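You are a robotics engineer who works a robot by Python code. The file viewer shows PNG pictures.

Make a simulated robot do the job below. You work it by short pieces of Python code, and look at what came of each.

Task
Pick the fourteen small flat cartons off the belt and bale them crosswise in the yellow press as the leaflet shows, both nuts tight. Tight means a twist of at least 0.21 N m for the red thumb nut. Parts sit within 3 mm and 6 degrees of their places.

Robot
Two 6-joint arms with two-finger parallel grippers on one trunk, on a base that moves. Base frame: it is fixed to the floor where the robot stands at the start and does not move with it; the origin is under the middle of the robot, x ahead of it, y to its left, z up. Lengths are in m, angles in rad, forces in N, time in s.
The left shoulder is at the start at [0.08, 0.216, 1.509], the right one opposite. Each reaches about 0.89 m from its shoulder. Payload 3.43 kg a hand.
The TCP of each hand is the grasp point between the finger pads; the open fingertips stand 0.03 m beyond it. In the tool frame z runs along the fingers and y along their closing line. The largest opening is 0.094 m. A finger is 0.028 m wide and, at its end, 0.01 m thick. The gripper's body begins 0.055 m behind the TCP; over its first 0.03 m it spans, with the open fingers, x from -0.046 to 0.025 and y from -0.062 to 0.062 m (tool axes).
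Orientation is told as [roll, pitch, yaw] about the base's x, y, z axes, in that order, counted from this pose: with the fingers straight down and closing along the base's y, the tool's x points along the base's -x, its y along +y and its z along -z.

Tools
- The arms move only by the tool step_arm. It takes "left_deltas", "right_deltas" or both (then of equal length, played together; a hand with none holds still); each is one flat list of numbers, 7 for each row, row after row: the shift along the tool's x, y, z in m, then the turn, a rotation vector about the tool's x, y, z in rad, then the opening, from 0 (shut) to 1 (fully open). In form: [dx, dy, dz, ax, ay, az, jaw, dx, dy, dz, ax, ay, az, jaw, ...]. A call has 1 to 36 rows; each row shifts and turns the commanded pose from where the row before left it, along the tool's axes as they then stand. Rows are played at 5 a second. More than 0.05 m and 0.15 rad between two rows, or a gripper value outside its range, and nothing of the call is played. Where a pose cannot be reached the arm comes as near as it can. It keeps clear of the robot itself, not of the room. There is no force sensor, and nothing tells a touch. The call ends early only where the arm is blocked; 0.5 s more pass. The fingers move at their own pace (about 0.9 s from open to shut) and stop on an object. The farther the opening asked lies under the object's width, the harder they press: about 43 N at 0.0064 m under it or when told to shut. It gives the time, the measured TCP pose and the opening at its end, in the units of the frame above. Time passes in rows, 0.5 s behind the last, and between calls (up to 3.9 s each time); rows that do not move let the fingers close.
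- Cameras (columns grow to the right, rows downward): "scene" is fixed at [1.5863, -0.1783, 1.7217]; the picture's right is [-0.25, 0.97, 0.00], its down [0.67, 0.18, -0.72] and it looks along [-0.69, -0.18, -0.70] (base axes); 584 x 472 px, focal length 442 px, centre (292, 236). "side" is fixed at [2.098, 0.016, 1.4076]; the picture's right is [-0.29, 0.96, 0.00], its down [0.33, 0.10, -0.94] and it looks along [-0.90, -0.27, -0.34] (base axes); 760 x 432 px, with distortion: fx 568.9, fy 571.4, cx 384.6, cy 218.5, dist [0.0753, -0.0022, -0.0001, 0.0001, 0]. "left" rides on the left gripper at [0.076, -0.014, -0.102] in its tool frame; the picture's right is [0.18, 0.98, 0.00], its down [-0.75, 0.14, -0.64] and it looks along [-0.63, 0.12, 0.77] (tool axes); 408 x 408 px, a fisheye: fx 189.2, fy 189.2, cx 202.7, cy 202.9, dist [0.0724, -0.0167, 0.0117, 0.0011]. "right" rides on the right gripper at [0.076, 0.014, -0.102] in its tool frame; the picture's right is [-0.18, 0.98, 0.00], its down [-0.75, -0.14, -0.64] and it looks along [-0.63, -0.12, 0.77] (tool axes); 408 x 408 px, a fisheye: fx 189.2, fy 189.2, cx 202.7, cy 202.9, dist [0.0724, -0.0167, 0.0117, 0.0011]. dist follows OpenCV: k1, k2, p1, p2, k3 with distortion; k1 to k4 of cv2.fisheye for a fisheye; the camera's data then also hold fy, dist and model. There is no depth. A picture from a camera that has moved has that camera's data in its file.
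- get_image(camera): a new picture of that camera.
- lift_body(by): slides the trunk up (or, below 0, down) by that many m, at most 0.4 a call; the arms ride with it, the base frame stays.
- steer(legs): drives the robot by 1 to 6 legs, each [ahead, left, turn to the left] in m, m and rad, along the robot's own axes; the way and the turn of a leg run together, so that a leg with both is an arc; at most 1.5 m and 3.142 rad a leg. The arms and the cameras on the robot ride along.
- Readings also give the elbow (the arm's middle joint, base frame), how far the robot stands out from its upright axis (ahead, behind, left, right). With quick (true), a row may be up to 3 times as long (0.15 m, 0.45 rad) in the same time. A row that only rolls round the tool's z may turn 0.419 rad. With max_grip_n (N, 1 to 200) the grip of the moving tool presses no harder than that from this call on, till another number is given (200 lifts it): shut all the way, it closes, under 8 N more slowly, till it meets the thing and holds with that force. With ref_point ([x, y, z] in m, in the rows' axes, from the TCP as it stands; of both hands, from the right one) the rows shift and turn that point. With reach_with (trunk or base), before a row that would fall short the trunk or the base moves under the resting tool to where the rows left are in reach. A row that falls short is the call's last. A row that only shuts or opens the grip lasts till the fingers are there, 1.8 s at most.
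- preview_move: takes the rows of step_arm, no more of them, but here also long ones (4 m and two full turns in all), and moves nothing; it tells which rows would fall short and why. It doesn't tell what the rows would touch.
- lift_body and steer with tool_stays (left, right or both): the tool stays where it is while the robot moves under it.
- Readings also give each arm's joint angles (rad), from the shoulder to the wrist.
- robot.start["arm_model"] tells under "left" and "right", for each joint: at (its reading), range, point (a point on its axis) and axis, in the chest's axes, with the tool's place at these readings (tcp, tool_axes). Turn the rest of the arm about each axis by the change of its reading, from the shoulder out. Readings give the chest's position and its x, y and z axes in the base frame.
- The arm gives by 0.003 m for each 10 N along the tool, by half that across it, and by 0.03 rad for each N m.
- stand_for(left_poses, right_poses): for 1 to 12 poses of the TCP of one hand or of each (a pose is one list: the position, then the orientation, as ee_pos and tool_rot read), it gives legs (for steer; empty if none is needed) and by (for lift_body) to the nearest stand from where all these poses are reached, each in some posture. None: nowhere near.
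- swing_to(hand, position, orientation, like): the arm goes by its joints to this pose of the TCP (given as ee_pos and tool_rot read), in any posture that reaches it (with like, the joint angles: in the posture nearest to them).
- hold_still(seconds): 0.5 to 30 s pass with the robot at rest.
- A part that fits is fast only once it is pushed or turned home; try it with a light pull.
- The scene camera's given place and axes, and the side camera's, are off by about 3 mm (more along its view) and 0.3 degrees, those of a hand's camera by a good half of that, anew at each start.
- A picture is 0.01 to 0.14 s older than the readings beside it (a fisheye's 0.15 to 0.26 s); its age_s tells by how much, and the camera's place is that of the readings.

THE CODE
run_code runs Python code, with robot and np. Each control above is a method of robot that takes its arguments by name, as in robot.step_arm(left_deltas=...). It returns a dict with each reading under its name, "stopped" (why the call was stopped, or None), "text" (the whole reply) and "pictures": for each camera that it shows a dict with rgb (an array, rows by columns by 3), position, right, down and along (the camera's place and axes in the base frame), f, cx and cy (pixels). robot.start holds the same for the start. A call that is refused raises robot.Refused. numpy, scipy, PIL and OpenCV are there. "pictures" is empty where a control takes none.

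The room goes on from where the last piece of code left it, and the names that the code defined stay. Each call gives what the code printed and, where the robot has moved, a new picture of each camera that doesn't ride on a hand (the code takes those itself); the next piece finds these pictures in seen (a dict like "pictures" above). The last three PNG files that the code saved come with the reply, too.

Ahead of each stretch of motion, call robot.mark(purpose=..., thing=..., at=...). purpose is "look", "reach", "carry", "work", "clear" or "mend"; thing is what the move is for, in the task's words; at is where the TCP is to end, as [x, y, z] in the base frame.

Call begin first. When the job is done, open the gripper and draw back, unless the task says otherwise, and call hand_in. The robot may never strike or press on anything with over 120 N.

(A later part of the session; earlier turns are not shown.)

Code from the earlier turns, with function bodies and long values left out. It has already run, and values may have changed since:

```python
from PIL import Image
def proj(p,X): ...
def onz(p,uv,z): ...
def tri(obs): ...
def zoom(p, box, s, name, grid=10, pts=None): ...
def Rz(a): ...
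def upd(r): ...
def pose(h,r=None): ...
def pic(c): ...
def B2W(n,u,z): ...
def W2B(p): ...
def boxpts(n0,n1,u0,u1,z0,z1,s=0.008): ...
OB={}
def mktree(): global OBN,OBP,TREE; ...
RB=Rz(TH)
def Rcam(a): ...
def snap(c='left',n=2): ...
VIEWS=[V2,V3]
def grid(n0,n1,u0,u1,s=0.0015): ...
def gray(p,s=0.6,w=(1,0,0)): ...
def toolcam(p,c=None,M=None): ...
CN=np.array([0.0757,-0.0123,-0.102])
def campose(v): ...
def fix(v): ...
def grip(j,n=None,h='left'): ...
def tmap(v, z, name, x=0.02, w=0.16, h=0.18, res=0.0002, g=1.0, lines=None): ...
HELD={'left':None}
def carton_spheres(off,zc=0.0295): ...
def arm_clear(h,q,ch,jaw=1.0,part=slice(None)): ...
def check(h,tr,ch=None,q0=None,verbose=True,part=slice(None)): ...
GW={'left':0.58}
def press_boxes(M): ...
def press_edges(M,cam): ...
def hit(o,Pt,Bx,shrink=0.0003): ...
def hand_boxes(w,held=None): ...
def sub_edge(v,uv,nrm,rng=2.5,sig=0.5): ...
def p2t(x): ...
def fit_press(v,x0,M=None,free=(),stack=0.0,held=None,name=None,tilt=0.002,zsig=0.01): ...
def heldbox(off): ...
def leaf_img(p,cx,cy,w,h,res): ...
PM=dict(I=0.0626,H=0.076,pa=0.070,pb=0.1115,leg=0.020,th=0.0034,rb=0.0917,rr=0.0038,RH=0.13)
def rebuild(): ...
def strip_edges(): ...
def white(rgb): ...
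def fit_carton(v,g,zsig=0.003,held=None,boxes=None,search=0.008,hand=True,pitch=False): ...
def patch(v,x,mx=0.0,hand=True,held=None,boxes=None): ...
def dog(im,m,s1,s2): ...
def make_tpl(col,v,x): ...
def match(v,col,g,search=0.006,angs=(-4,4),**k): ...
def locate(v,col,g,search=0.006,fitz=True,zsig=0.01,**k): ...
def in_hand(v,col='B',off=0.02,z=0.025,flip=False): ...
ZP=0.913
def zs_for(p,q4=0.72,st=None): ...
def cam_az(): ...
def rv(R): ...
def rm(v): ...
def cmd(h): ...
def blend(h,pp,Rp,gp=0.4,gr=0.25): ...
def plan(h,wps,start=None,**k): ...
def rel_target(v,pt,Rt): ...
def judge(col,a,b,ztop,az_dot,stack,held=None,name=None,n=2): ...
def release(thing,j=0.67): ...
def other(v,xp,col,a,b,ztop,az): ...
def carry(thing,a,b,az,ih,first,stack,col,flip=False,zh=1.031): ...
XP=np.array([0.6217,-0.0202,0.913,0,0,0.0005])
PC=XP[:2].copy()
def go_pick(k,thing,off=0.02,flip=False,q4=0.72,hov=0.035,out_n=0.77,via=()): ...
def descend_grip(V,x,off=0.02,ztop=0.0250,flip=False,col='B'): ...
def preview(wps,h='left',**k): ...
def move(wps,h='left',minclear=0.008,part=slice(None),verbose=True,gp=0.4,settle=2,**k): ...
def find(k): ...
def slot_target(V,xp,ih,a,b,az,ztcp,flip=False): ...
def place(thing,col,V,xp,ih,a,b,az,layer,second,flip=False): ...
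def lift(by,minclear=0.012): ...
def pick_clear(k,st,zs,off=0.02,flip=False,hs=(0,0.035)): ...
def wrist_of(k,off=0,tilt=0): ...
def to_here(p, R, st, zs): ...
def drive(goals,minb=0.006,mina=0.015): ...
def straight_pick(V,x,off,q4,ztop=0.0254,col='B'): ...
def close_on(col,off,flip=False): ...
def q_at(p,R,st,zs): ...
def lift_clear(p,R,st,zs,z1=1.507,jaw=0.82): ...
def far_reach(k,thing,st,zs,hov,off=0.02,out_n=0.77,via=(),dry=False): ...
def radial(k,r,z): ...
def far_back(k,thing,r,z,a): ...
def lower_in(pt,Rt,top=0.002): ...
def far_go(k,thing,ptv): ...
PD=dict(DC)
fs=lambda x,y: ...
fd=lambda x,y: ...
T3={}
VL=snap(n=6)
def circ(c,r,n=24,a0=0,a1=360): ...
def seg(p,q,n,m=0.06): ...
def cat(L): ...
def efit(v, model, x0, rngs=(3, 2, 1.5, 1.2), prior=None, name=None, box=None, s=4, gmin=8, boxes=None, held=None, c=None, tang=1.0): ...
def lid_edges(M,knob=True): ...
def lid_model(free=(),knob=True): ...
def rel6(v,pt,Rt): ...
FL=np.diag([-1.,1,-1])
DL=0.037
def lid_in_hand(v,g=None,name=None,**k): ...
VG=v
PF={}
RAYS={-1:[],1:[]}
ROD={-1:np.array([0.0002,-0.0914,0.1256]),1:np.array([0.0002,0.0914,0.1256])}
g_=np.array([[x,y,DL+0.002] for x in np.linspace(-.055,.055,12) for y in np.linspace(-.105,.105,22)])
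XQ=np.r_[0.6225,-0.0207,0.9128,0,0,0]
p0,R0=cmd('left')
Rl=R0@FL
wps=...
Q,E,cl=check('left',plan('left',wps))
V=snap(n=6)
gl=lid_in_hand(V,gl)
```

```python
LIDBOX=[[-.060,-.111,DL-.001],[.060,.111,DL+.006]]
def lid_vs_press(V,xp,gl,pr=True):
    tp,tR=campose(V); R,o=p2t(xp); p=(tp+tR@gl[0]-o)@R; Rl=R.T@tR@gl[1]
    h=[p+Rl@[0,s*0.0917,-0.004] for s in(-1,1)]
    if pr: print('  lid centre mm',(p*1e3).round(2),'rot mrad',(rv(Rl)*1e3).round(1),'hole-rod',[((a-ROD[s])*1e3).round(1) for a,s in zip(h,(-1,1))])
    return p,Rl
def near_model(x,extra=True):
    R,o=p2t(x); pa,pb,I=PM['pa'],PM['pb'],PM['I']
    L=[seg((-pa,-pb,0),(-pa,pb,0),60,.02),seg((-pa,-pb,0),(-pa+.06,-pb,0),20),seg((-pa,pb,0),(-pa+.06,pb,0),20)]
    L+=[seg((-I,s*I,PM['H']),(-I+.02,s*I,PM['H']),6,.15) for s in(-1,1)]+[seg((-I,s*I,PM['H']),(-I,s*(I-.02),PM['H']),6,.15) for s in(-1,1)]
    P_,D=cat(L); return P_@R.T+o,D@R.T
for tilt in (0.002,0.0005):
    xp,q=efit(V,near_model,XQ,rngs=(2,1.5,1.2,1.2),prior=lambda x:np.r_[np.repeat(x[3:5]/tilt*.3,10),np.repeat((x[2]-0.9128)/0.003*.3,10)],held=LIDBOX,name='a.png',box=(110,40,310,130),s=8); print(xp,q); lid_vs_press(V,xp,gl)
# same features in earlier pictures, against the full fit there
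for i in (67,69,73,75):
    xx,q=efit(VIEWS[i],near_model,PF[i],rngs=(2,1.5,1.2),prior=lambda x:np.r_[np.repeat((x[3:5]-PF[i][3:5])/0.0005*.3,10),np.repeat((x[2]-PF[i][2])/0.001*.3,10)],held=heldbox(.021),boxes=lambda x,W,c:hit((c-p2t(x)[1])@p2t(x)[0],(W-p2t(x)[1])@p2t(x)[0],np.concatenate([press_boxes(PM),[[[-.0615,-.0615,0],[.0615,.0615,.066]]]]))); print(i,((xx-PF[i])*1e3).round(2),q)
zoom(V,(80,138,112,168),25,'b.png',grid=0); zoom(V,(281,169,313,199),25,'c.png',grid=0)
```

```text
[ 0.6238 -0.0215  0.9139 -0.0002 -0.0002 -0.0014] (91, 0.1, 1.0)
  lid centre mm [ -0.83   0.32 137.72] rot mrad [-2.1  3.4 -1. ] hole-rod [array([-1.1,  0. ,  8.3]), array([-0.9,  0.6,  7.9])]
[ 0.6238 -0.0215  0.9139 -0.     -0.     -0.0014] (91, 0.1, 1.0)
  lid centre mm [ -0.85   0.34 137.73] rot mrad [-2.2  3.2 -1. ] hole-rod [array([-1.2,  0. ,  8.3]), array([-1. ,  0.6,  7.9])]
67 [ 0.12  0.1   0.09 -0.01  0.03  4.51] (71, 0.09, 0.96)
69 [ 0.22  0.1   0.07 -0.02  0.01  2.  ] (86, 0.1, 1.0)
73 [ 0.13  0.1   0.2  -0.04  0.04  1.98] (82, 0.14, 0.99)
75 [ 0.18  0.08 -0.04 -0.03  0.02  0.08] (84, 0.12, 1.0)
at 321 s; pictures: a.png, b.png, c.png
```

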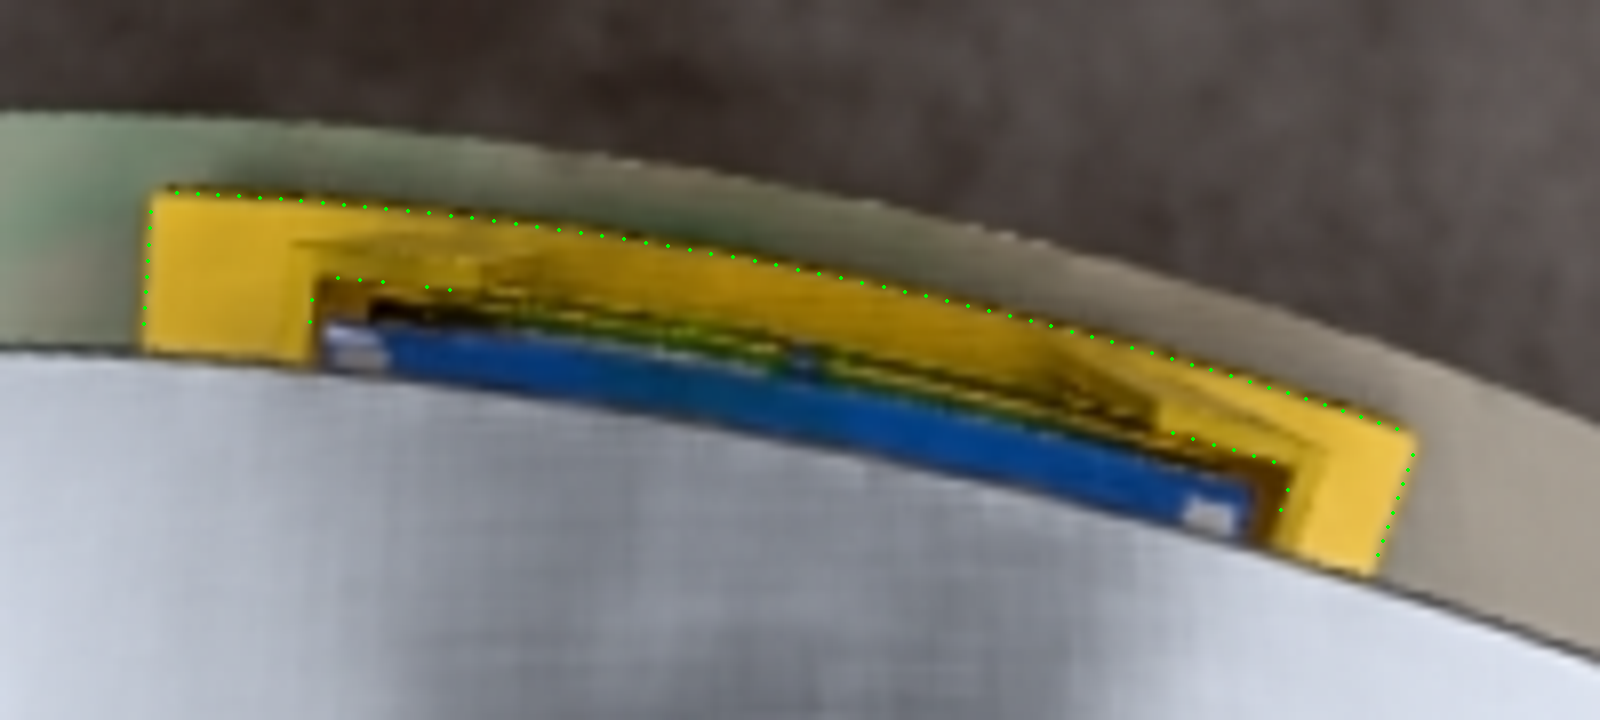

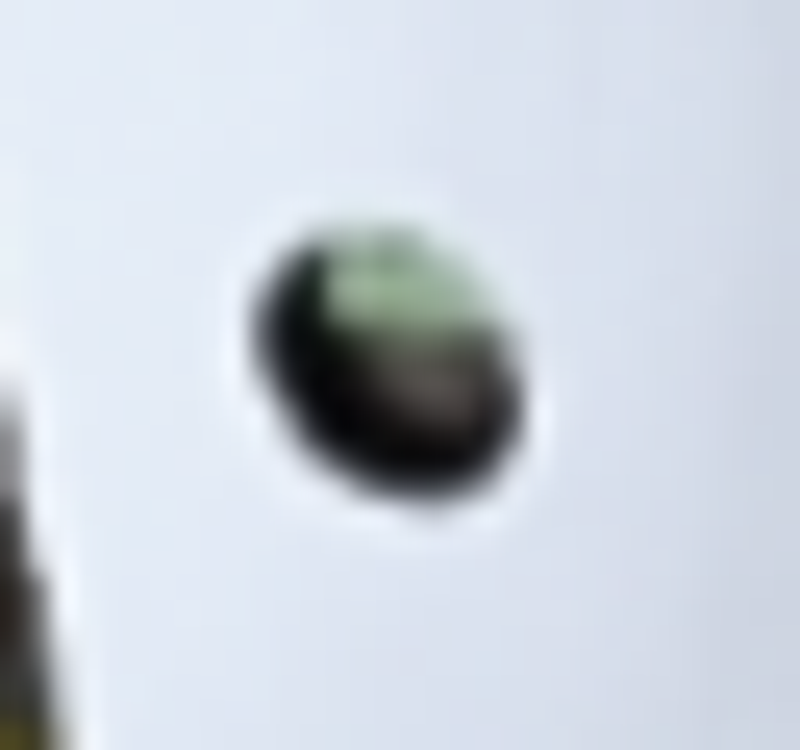

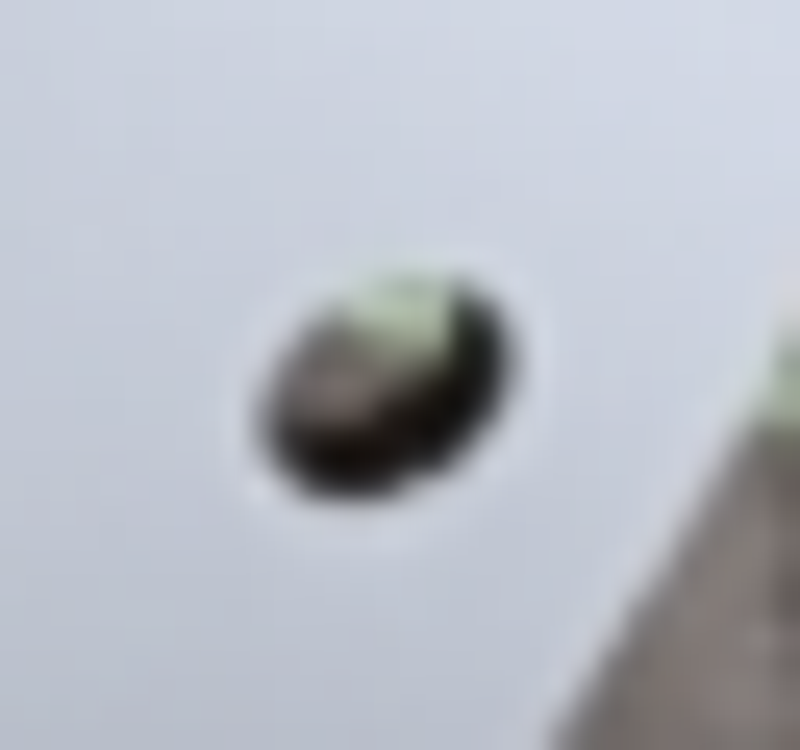

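```python
def fit_near(V,x0,name=None):
    xp,q=efit(V,near_model,x0,rngs=(2,1.5,1.2,1.2),prior=lambda x:np.r_[np.repeat(x[3:5]/0.002*.3,10),np.repeat((x[2]-0.913)/0.003*.3,10)],held=LIDBOX,name=name,box=(110,40,310,130),s=8)
    xp=xp-np.r_[0.00015,0.0001,0,0,0,0]; print('  press',xp,q); return xp
def nudge(d,drot=(0,0,0),v=0.2,settle=2,first=None,**k):
    p,R=cmd('left'); w=[] if first is None else [dict(p=p+B2W(*first),R=rm(RB@np.array(drot,float))@R,r=0.001,v=0.12)]
    return move(w+[dict(p=p+B2W(*d),R=rm(RB@np.array(drot,float))@R,v=v)],minclear=-0.02,verbose=False,gp=0,settle=settle,**k)
def holes(V):
    a=Image.fromarray(V['rgb']); im=Image.new('RGB',(1280,600))
    im.paste(a.crop((80,138,112,168)).resize((640,600),Image.BICUBIC),(0,0)); im.paste(a.crop((281,169,313,199)).resize((640,600),Image.BICUBIC),(640,0)); im.save('b.png')
nudge((0.0009,-0.0003,-0.0065),(0.001,-0.0015,0),v=0.12)
pic('left'); V=snap(n=6); gl=lid_in_hand(V,gl); xp=fit_near(V,xp); lid_vs_press(V,xp,gl); holes(V)
```

```text
at [ 0.6251 -0.0218  1.0806] err mm [ 1.8 -0.3 -1. ] rot mrad [ 1.  4. -1.] w 0.0311 zs 1.5084 t 321.7
  lid in hand mm [ 0.16 -0.2  36.98] rot mrad [2.9 0.2 0.9] (137, 0.1, 0.99) | belt [ 0.6246 -0.0215  1.0438 -0.0002  0.0021 -0.0032]
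  press [ 0.6239 -0.0207  0.9129  0.0001 -0.0003 -0.0016] (93, 0.14, 1.0)
  lid centre mm [  0.71  -0.8  130.9 ] rot mrad [-0.3  2.4 -1.5] hole-rod [array([ 0.4, -1.1,  1.3]), array([ 0.6, -0.5,  1.3])]
at 322 s; pictures: scene, side, b.png
```

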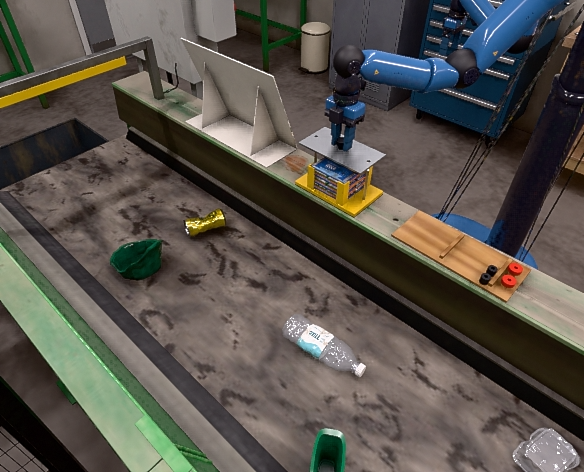

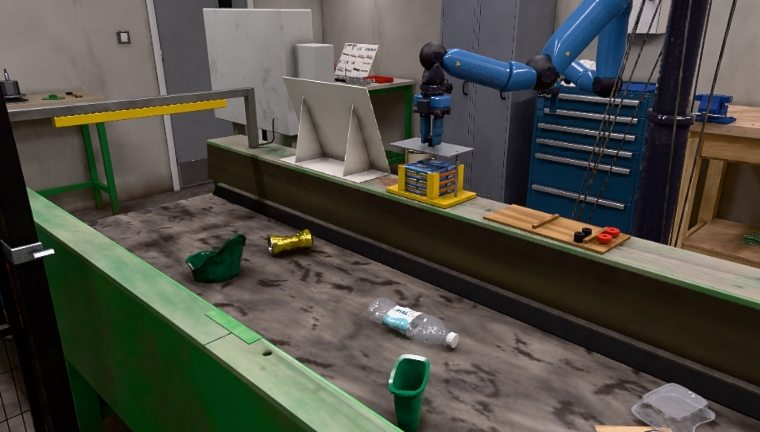

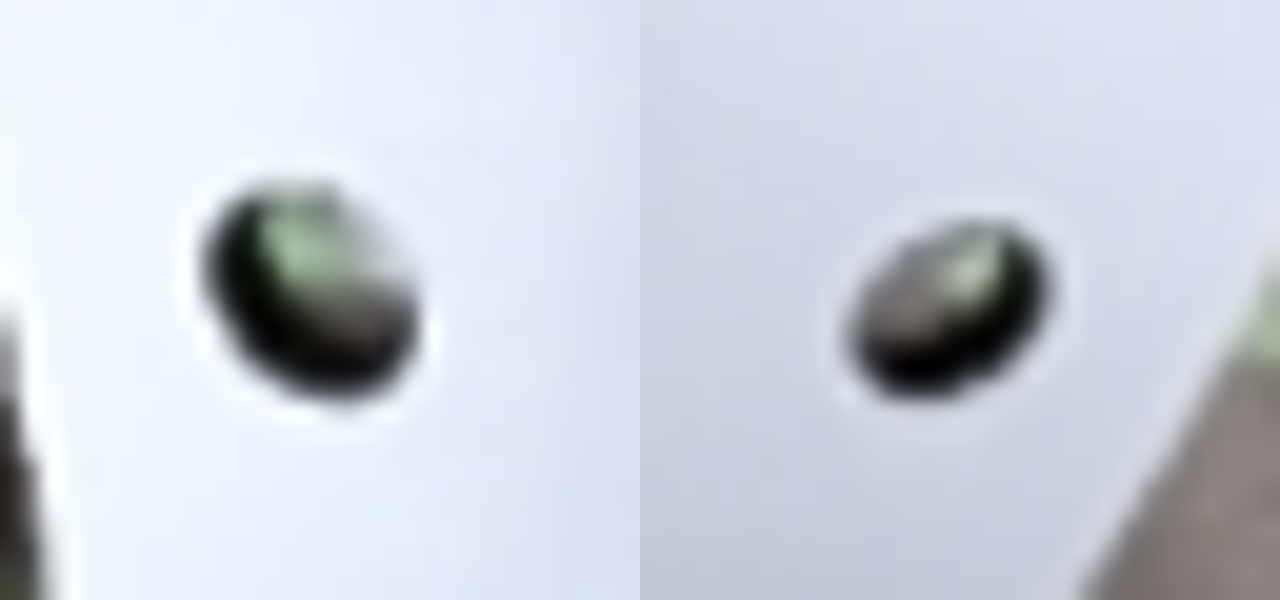

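```python
nudge((-0.0004,0.0006,-0.007),first=(-0.0004,0.0006,-0.001),v=0.1)
pic('left'); V=snap(n=6); gl=lid_in_hand(V,gl); xp=fit_near(V,xp); lid_vs_press(V,xp,gl); holes(V)
```

```text
at [ 0.6235 -0.0216  1.0747] err mm [ 0.6 -0.7  0.1] rot mrad [ 1.  3. -1.] w 0.0311 zs 1.5084 t 323.0
  lid in hand mm [ 0.2  -0.05 36.84] rot mrad [3.8 2.4 1.2] (138, 0.15, 0.99) | belt [ 0.6238 -0.0211  1.0372 -0.0017  0.0041 -0.0029]
  press [ 0.6231 -0.0216  0.9129  0.0001 -0.0002 -0.0016] (91, 0.12, 1.0)
  lid centre mm [  0.71   0.51 124.27] rot mrad [-1.8  4.2 -1.4] hole-rod [array([ 0.4,  0.2, -5.2]), array([ 0.6,  0.8, -5.5])]
at 323 s; pictures: scene, side, b.png
```

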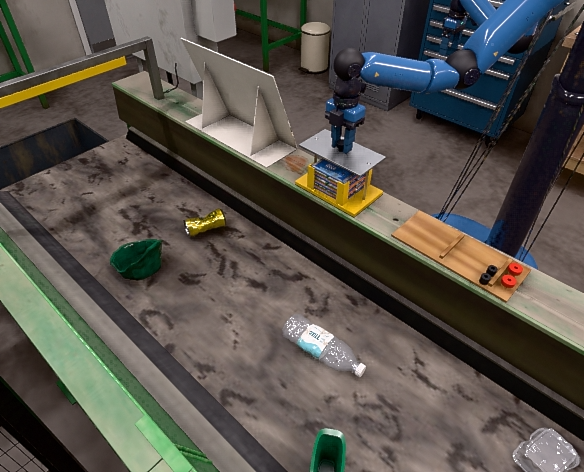

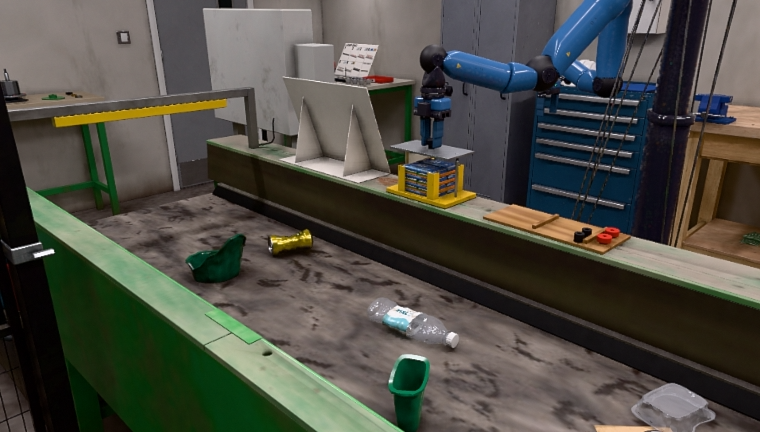

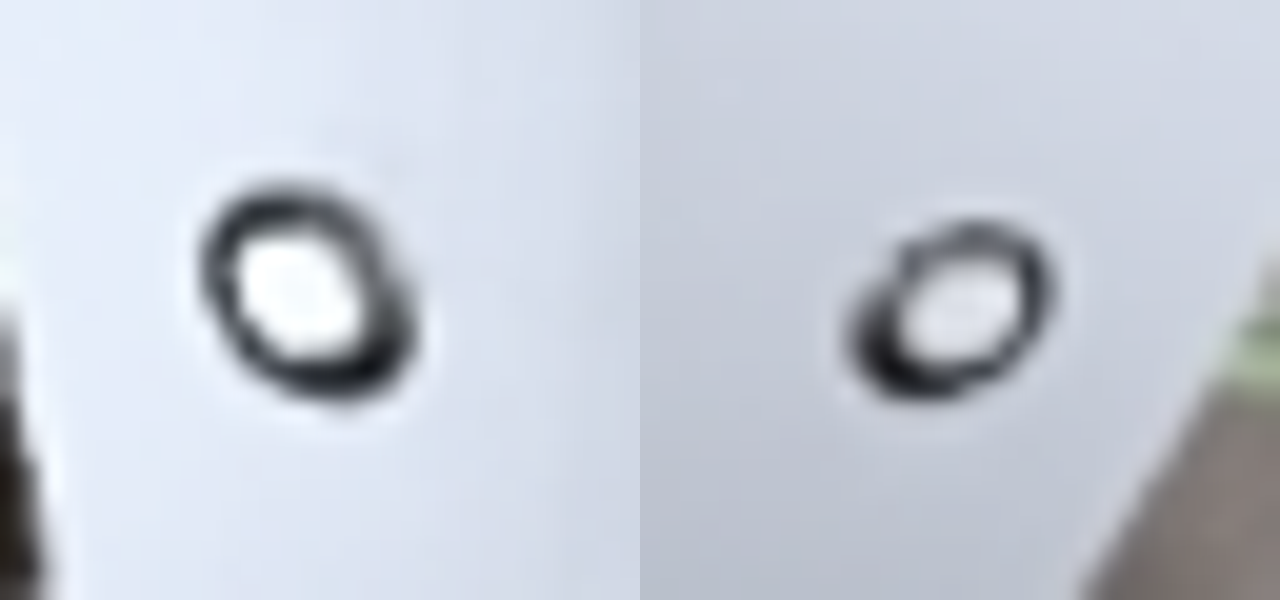

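```python
nudge((-0.0006,-0.0002,-0.0425),(0.001,-0.002,0),v=0.2)
pic('left'); V=snap(n=6); gl=lid_in_hand(V,gl); xp=fit_near(V,xp,name='b.png'); lid_vs_press(V,xp,gl); Image.fromarray(V['rgb'][:270]).resize((1632,1080),Image.BICUBIC).save('a.png')
```

```text
at [ 0.6237 -0.0209  1.0333] err mm [1.4 0.2 1.2] rot mrad [-2.  2. -1.] w 0.0311 zs 1.5085 t 324.6
  lid in hand mm [ 0.2  -0.05 36.89] rot mrad [4.2 1.6 1.1] (131, 0.1, 0.98) | belt [ 0.623  -0.0216  0.996  -0.0024  0.0015 -0.0021]
  press [ 0.6227 -0.0216  0.9126 -0.     -0.0001 -0.0005] (86, 0.08, 1.0)
  lid centre mm [ 0.28  0.04 83.4 ] rot mrad [-2.4  1.6 -1.6] hole-rod [array([ -0.1,  -0.3, -46. ]), array([  0.2,   0.3, -46.4])]
at 325 s; pictures: scene, side, b.png, a.png
```

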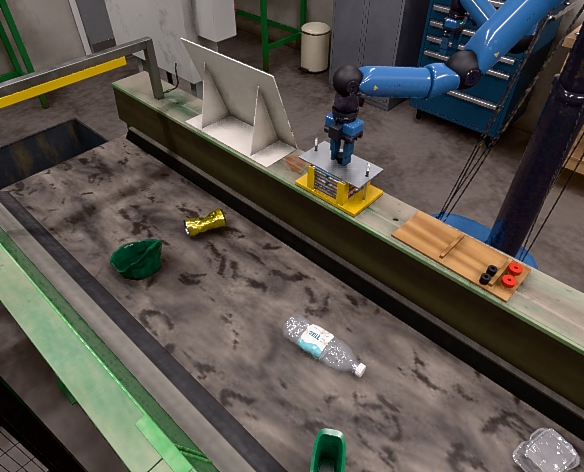

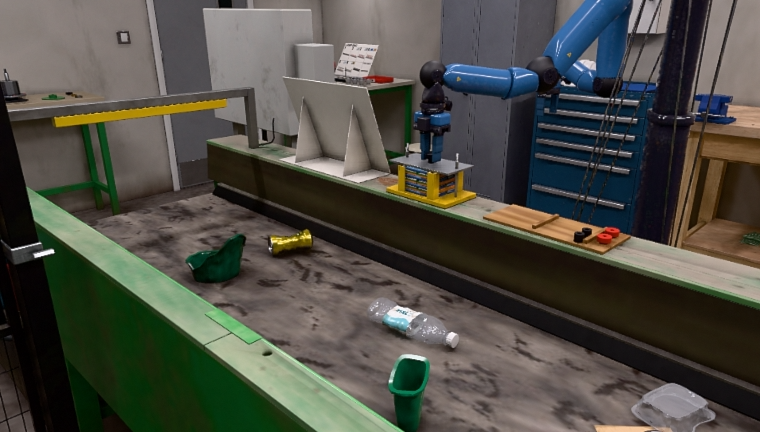

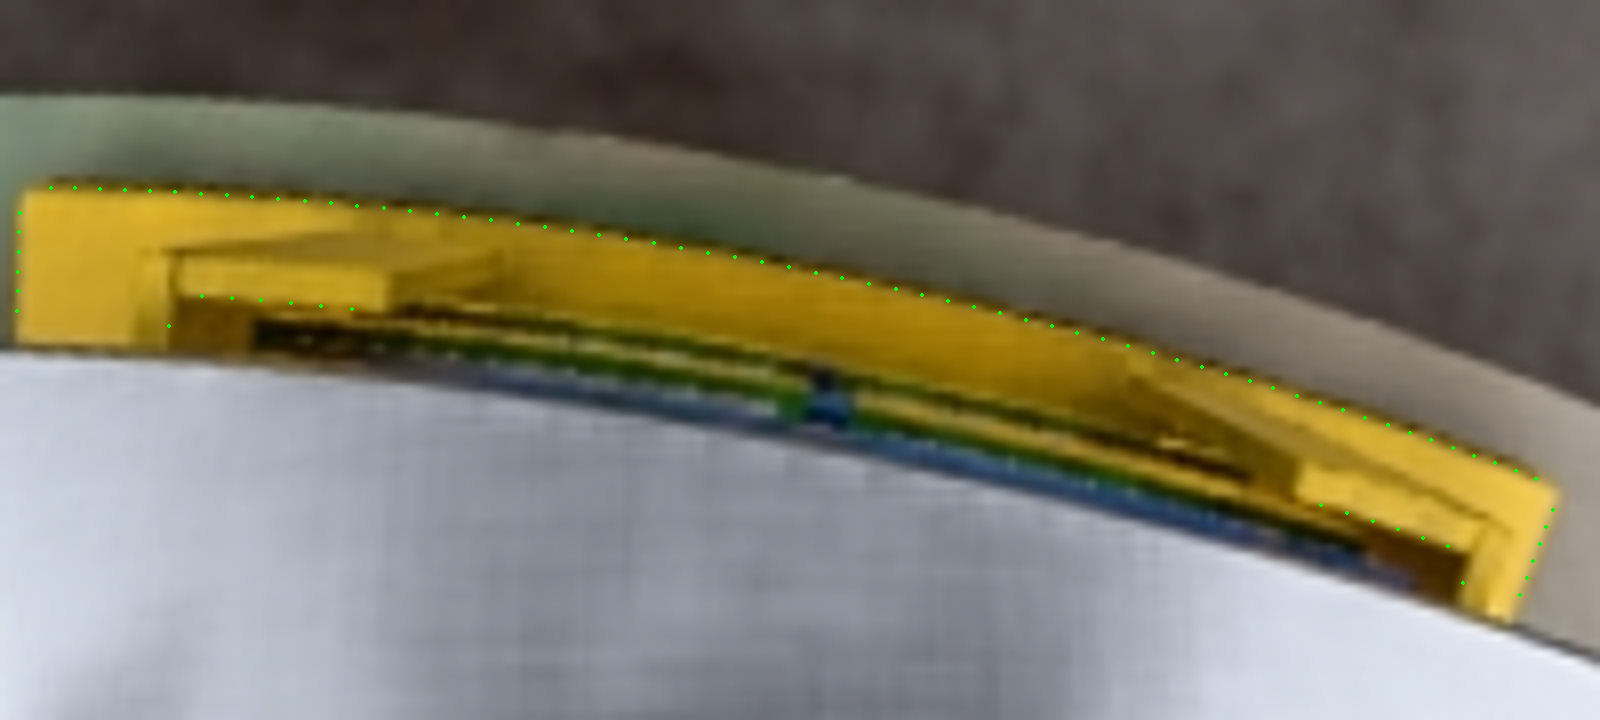

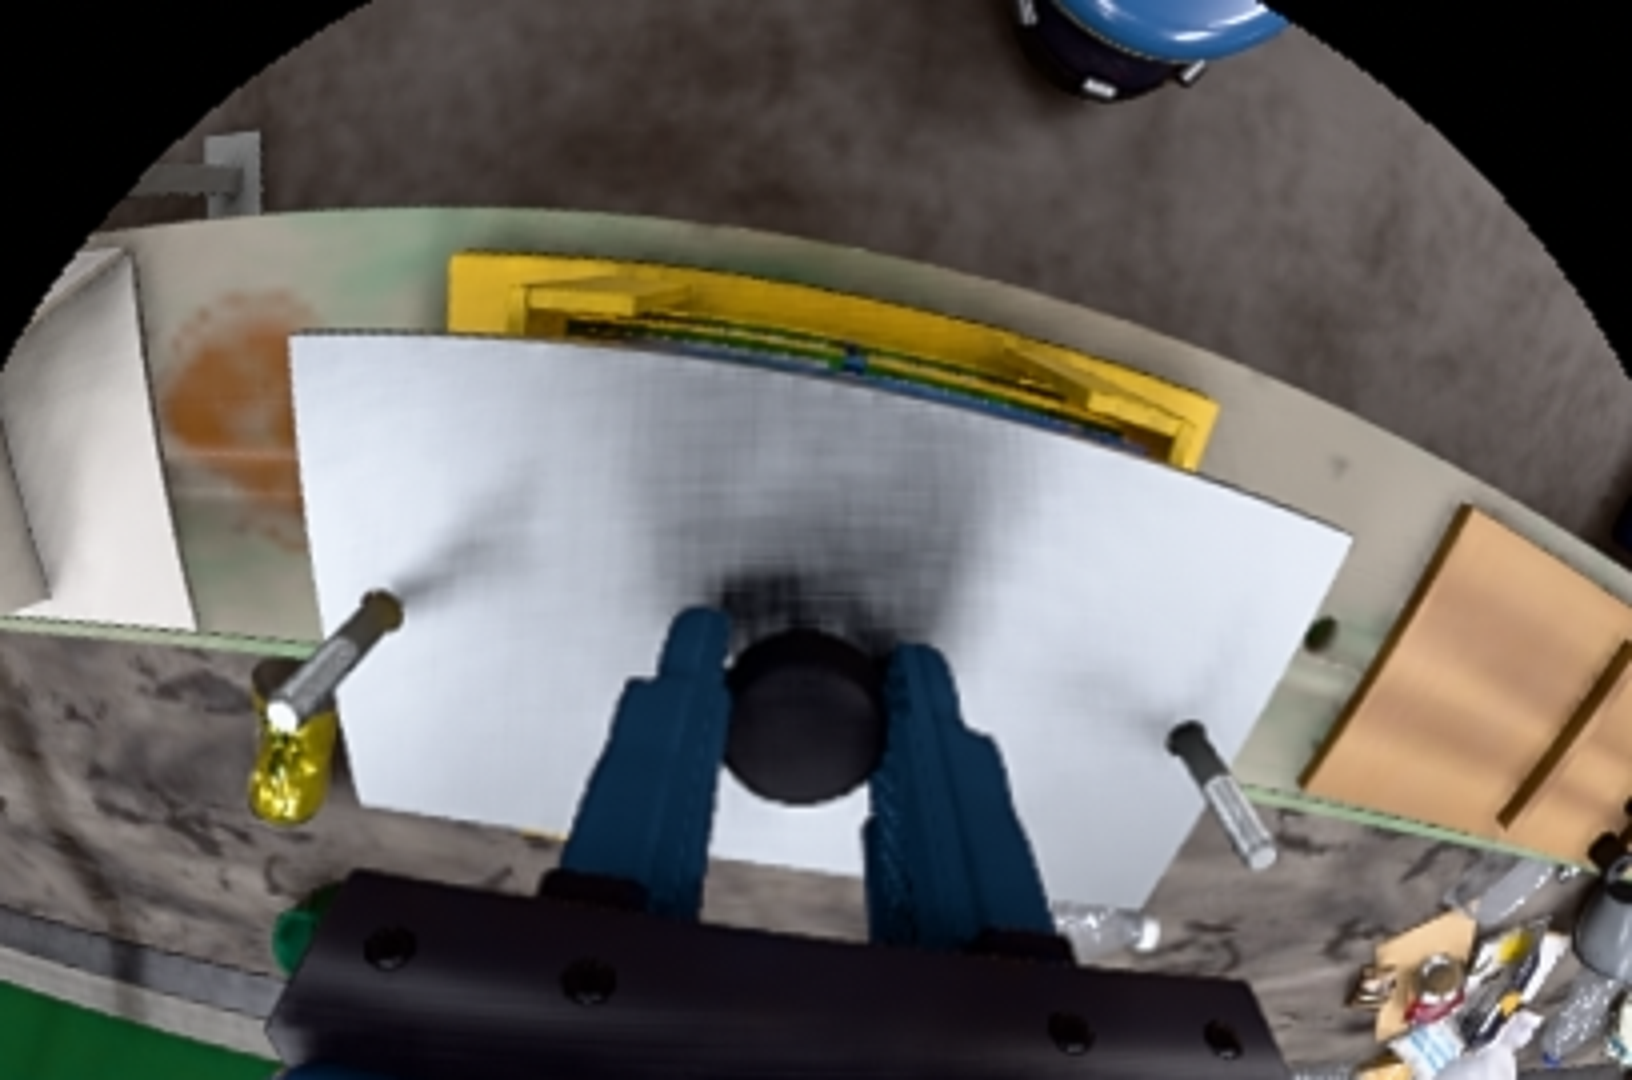

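```python
nudge((0,0,-0.0017),settle=0,ease=0)
robot.mark(purpose='clear',thing='lid',at=[float(x) for x in pose('left')[0]+[0,0,0.05]])
grip(0.44); HELD['left']=None; GW['left']=0; upd(robot.hold_still(seconds=0.5))
V=snap(n=6); VLID=V; gl=lid_in_hand(V,gl); xp=fit_near(V,xp); lid_vs_press(V,xp,gl); XQ=xp.copy()
def ring_model(hole=True,a=(0,360)):
    def m(x):
        L=[circ(x[:3],x[3],32,*a)]+([circ(x[:3],x[4],16)] if hole else []); P_,D=cat(L); return P_@RB.T,D@RB.T
    return m
for k in('s1','s2','n1','n2'):
    obs=[]
    for w in(VL,VG):
        uv=proj(fix(w),RB@T3[k])[0]; print(k,uv.round(1))
zoom(VL,(275,120,365,205),12,'a.png'); zoom(VG,(288,143,378,228),12,'b.png')
```

```text
at [ 0.6235 -0.0208  1.033 ] err mm [1.2 0.3 2.6] rot mrad [-2. -2. -1.] w 0.0311 zs 1.5088 t 325.1
  grip 0.0409 [ 0.6231 -0.0201  1.0297] None t 325.9
  lid in hand mm [-0.48 -0.83 34.43] rot mrad [2.6 1.6 1.3] (130, 0.1, 0.98) | belt [ 0.6234 -0.0197  0.9962 -0.0025  0.0005 -0.0016]
  press [ 0.6237 -0.02    0.9128 -0.      0.      0.    ] (83, 0.14, 0.99)
  lid centre mm [-0.32  0.33 83.31] rot mrad [-2.5  0.5 -1.6] hole-rod [array([ -0.7,   0. , -46.1]), array([ -0.4,   0.6, -46.5])]
s1 [294.  186.8]
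s1 [307.5 218.1]
s2 [304.4 164.8]
s2 [321.4 195. ]
n1 [327.7 171.8]
n1 [344.2 198.4]
n2 [341.3 141.4]
n2 [362.8 166. ]
at 326 s; pictures: scene, side, a.png, b.png
```

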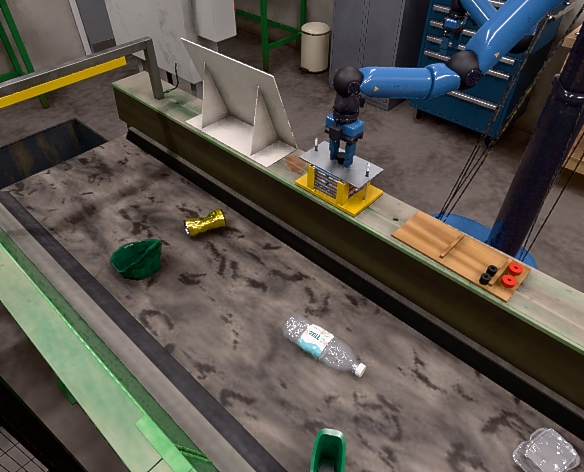

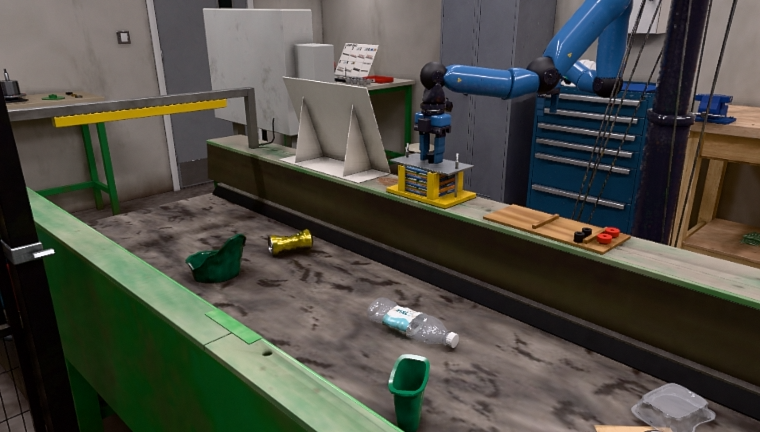

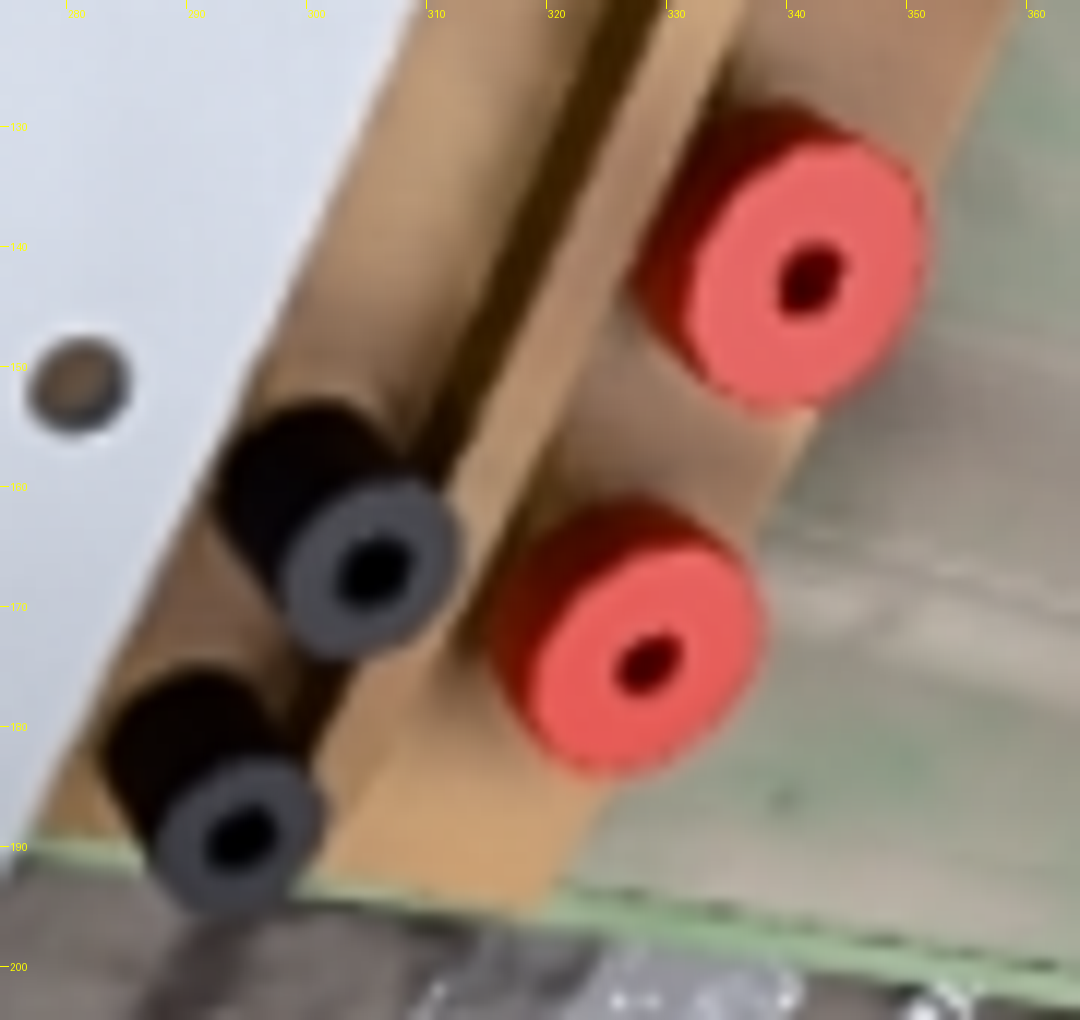

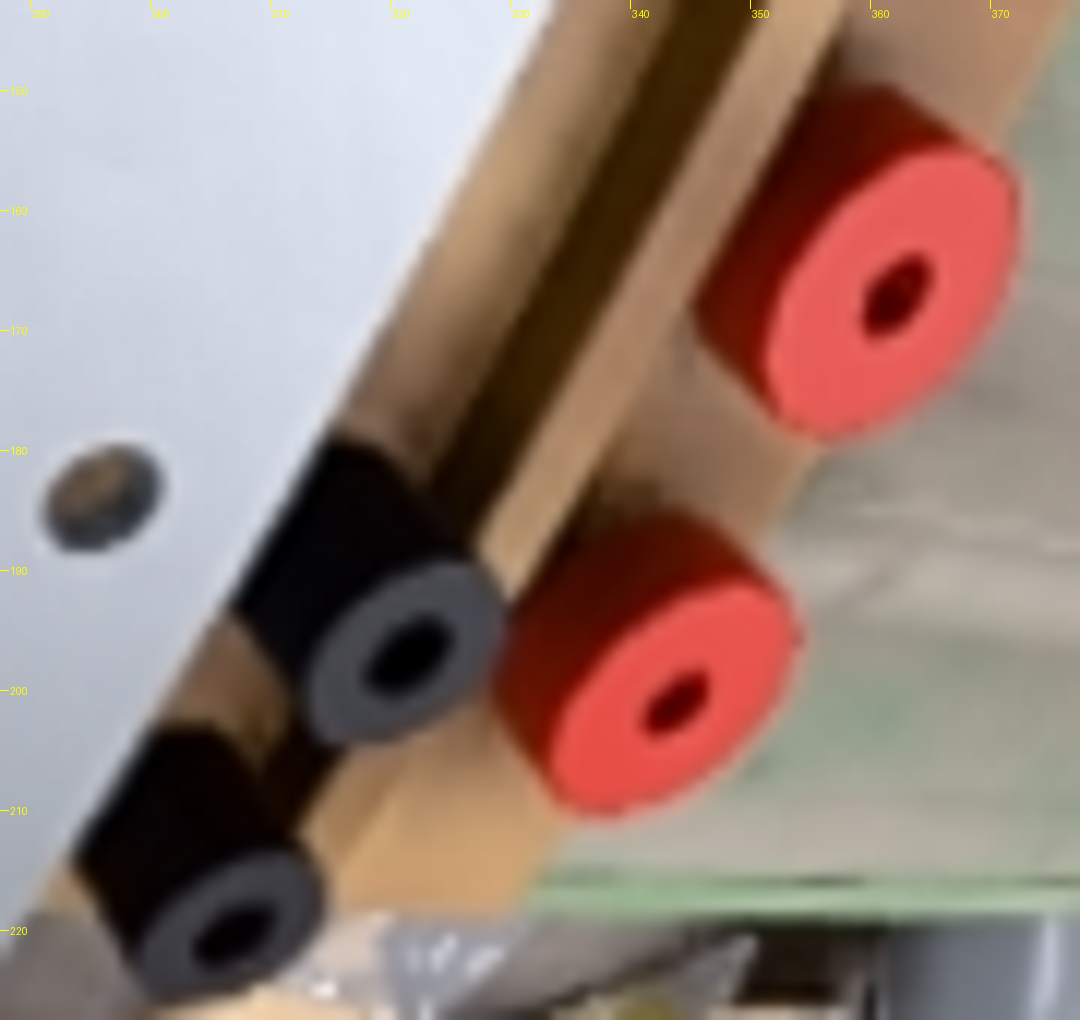

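```python
def cyl_edges(c,R,r,h,cam,bottom=True,sides=True,axis=None):
    # top ring, bore, near bottom arc and the two side lines of an upright cylinder (own frame: z up)
    a=np.degrees(np.arctan2(cam[1]-c[1],cam[0]-c[0])); L=[circ(c,R,36)]+([circ(c,r,18)] if r else [])
    if bottom: L.append(circ(np.array(c)-[0,0,h],R,14,a-65,a+65))
    if sides:
        dd=np.hypot(cam[0]-c[0],cam[1]-c[1]); t=np.degrees(np.arccos(min(1,R/dd)))
        for s in(-1,1):
            q=np.array(c)+R*np.array([np.cos(np.radians(a+s*t)),np.sin(np.radians(a+s*t)),0]); L.append(seg(q,q-[0,0,h],5,.2))
    return cat(L)
def cyl_model(v,bottom=True,sides=True):
    cam=W2B((fix(v) if 'r' in v else v)['position'])
    def m(x):
        P_,D=cyl_edges(x[:3],x[3],x[4],x[5],cam,bottom,sides); return P_@RB.T,D@RB.T
    return m
UV={'s1':((294.5,189),(306.5,220.2)),'s2':((305.6,166.8),(321.5,196.7)),'n1':((328.5,174.6),(343.7,201)),'n2':((342,142.6),(362.2,167))}
for k,(a,b) in UV.items():
    X,e=tri([(fix(VL),a),(fix(VG),b)]); print(k,'hand pair',W2B(X),e,'fixed',T3[k])
    z=0.9285 if k[0]=='s' else 0.9235
    for w,uv in((VL,a),(VG,b)):
        c=W2B(onz(fix(w),uv,z+(0.001 if w is VL else -0.0005))[0]); x0=np.r_[c,0.011 if k[0]=='s' else 0.015,0.0047 if k[0]=='s' else 0.004,0.02 if k[0]=='s' else 0.012]
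        x,q=efit(w,cyl_model(w),x0,rngs=(2,1.5,1.2),tang=0.4,prior=lambda x:[(x[2]-c[2])*1e5],name='a.png' if w is VL else None,box=(275,120,365,205),s=10); print('    ',(x*1e3).round(1),q)
zoom(PD,(570,222,626,250),24,'b.png')
```

```text
s1 hand pair [0.6771 0.4641 0.9249] [0.48, 0.55] fixed [0.6718 0.4604 0.9273]
     [674.4 461.8 929.5  10.7   4.3  19.5] (70, 0.07, 0.96)
     [674.8 461.2 928.   10.8   4.4  19.7] (65, 0.11, 0.98)
s2 hand pair [0.6411 0.4656 0.9244] [0.27, 0.32] fixed [0.6372 0.4608 0.9272]
     [639.2 462.4 929.5  10.7   4.2  20.7] (75, 0.14, 0.99)
     [639.5 462.  928.   10.8   4.4  19.2] (66, 0.12, 0.97)
n1 hand pair [0.6469 0.5105 0.9215] [0.32, 0.36] fixed [0.6416 0.5048 0.9238]
     [645.6 508.5 924.5  15.9   4.1  11.6] (75, 0.08, 0.97)
     [646.5 508.7 923.   15.9   4.   12. ] (75, 0.08, 0.95)
n2 hand pair [0.5975 0.5063 0.9219] [0.3, 0.35] fixed [0.5952 0.5011 0.9255]
     [597.  504.3 924.5  15.7   4.1  11. ] (76, 0.14, 0.93)
     [597.8 504.8 923.   15.9   4.2  10. ] (76, 0.1, 0.91)
at 326 s; pictures: a.png, b.png
```

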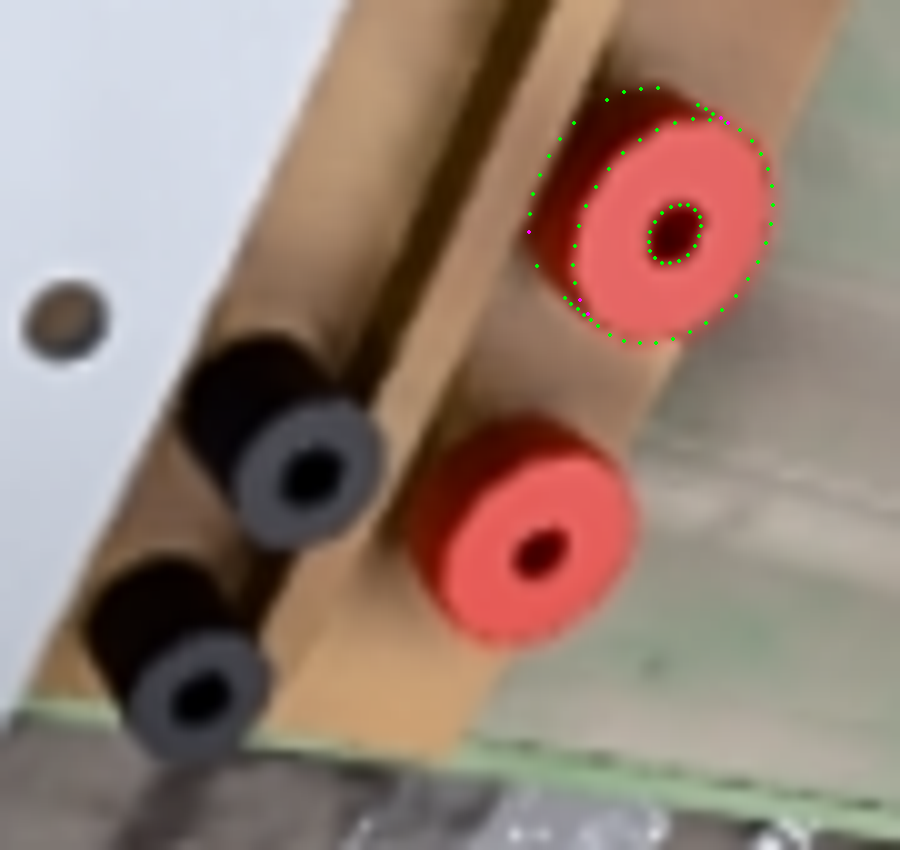

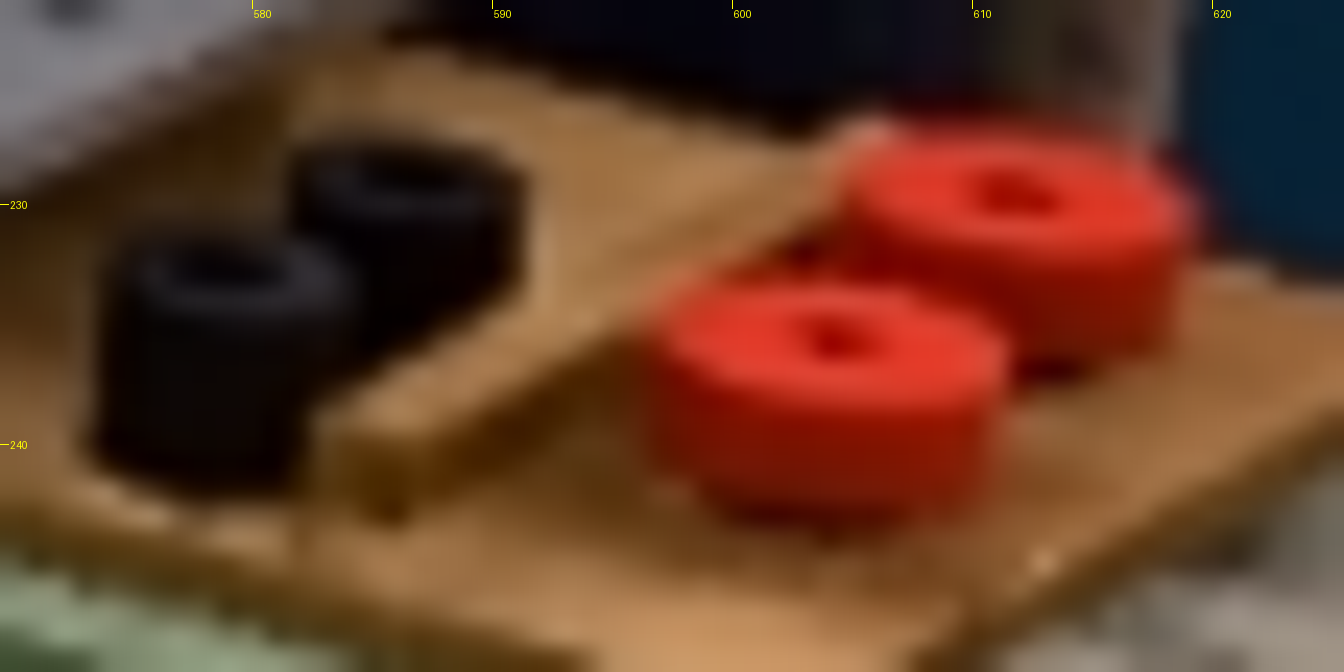

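```python
OB['lidon']=np.vstack([boxpts(XQ[0]-.057,XQ[0]+.057,XQ[1]-.108,XQ[1]+.108,0.990,0.996,0.005),boxpts(XQ[0]-.011,XQ[0]+.011,XQ[1]-.011,XQ[1]+.011,0.996,1.023,0.004)]); mktree()
PART={'s1':np.array([0.675,0.4618,0.9272]),'s2':np.array([0.6397,0.4626,0.9272]),'n1':np.array([0.646,0.5085,0.923]),'n2':np.array([0.5973,0.5045,0.923])}
def to_tray(k,thing,j,hov=0.024,zup=1.079,dry=False):
    b=W2B(cmd('left')[0]); t=PART[k]+[0,0,0.0225]; robot.mark(purpose='reach',thing=thing,at=[float(x) for x in B2W(*t)])
    wps=[dict(p=B2W(b[0],b[1],zup),r=0.012,v=0.6),dict(p=B2W(0.645,0.13,zup+0.002),R=Rcam(180),r=0.05),dict(p=B2W(t[0],t[1]-0.03,t[2]+hov+0.03),j=j,r=0.04),dict(p=B2W(t[0],t[1],t[2]+hov),v=0.7)]
    if dry: return check('left',plan('left',wps))
    move(wps,minclear=-0.002,settle=3); pic('left'); return snap(n=6)
Q,E,cl=to_tray('s1','first sleeve',0.36,dry=True); print([(round(c[0],3),c[1]) for c in cl])
V=to_tray('s1','first sleeve',0.36)
SLV=dict(R=0.011,r=0.0045,h=0.020); NUT=dict(R=0.016,r=0.0041,h=0.012)
def fit_part(V,c,M,name=None,zs=0.002,free=False,bottom=True,rngs=(4,3,2,1.5,1.2),sides=True):
    x0=np.r_[c,M['R'],M['r'],M['h']]; w=1e3 if free else 3e5
    uv=proj(fix(V),B2W(*c))[0].round().astype(int); box=(uv[0]-45,uv[1]-45,uv[0]+45,uv[1]+35)
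    x,q=efit(V,cyl_model(V,bottom,sides),x0,rngs=rngs,tang=0.4,prior=lambda x:np.r_[(x[2]-c[2])/zs*.5,(x[3]-x0[3])*3e5,(x[4]-x0[4])*1e3,(x[5]-x0[5])*w],name=name,box=box,s=12,gmin=6)
    tp,tR=campose(V); print('  part',(x*1e3).round(1),q,'in tool mm',(tR.T@(RB@x[:3]-tp)*1e3).round(2)); return x,q
x,q=fit_part(V,PART['s1'],SLV,'a.png',free=True); Image.fromarray(V['rgb'][:270]).resize((1632,1080),Image.BICUBIC).save('b.png')
```

```text
left rows 14 ikerr 0.0000 clear 0.002 ('lidon', 35) row 0 margins [0.47 1.55 9.   0.87 2.86 0.07 2.44] maxdq [0.09 0.05 0.   0.13 0.   0.09 0.09] qend [ 1.39  0.61  0.    0.9  -0.   -1.52 -0.35]
[(0.002, 'lidon'), (0.023, 'lidon'), (0.019, 'rods'), (0.019, 'rods'), (0.017, 'rods'), (0.05, 'rods'), (0.088, 'lidon'), (0.112, 'tray'), (0.101, 'tray'), (0.09, 'tray'), (0.074, 'small'), (0.048, 'small'), (0.028, 'small'), (0.017, 'small')]
left rows 14 ikerr 0.0000 clear 0.002 ('lidon', 35) row 0 margins [0.47 1.55 9.   0.87 2.86 0.07 2.44] maxdq [0.09 0.05 0.   0.13 0.   0.09 0.09] qend [ 1.39  0.61  0.    0.9  -0.   -1.52 -0.35]
  at [0.6747 0.4613 0.9741] err mm [-0.3 -0.5  0.4] rot mrad [ 1. -2.  4.] w 0.0341 zs 1.5076 t 329.9
  part [675.5 461.8 925.4  11.    4.6  20. ] (74, 0.07, 0.97) in tool mm [ 0.19  0.04 49.75]
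at 330 s; pictures: scene, side, a.png, b.png
```

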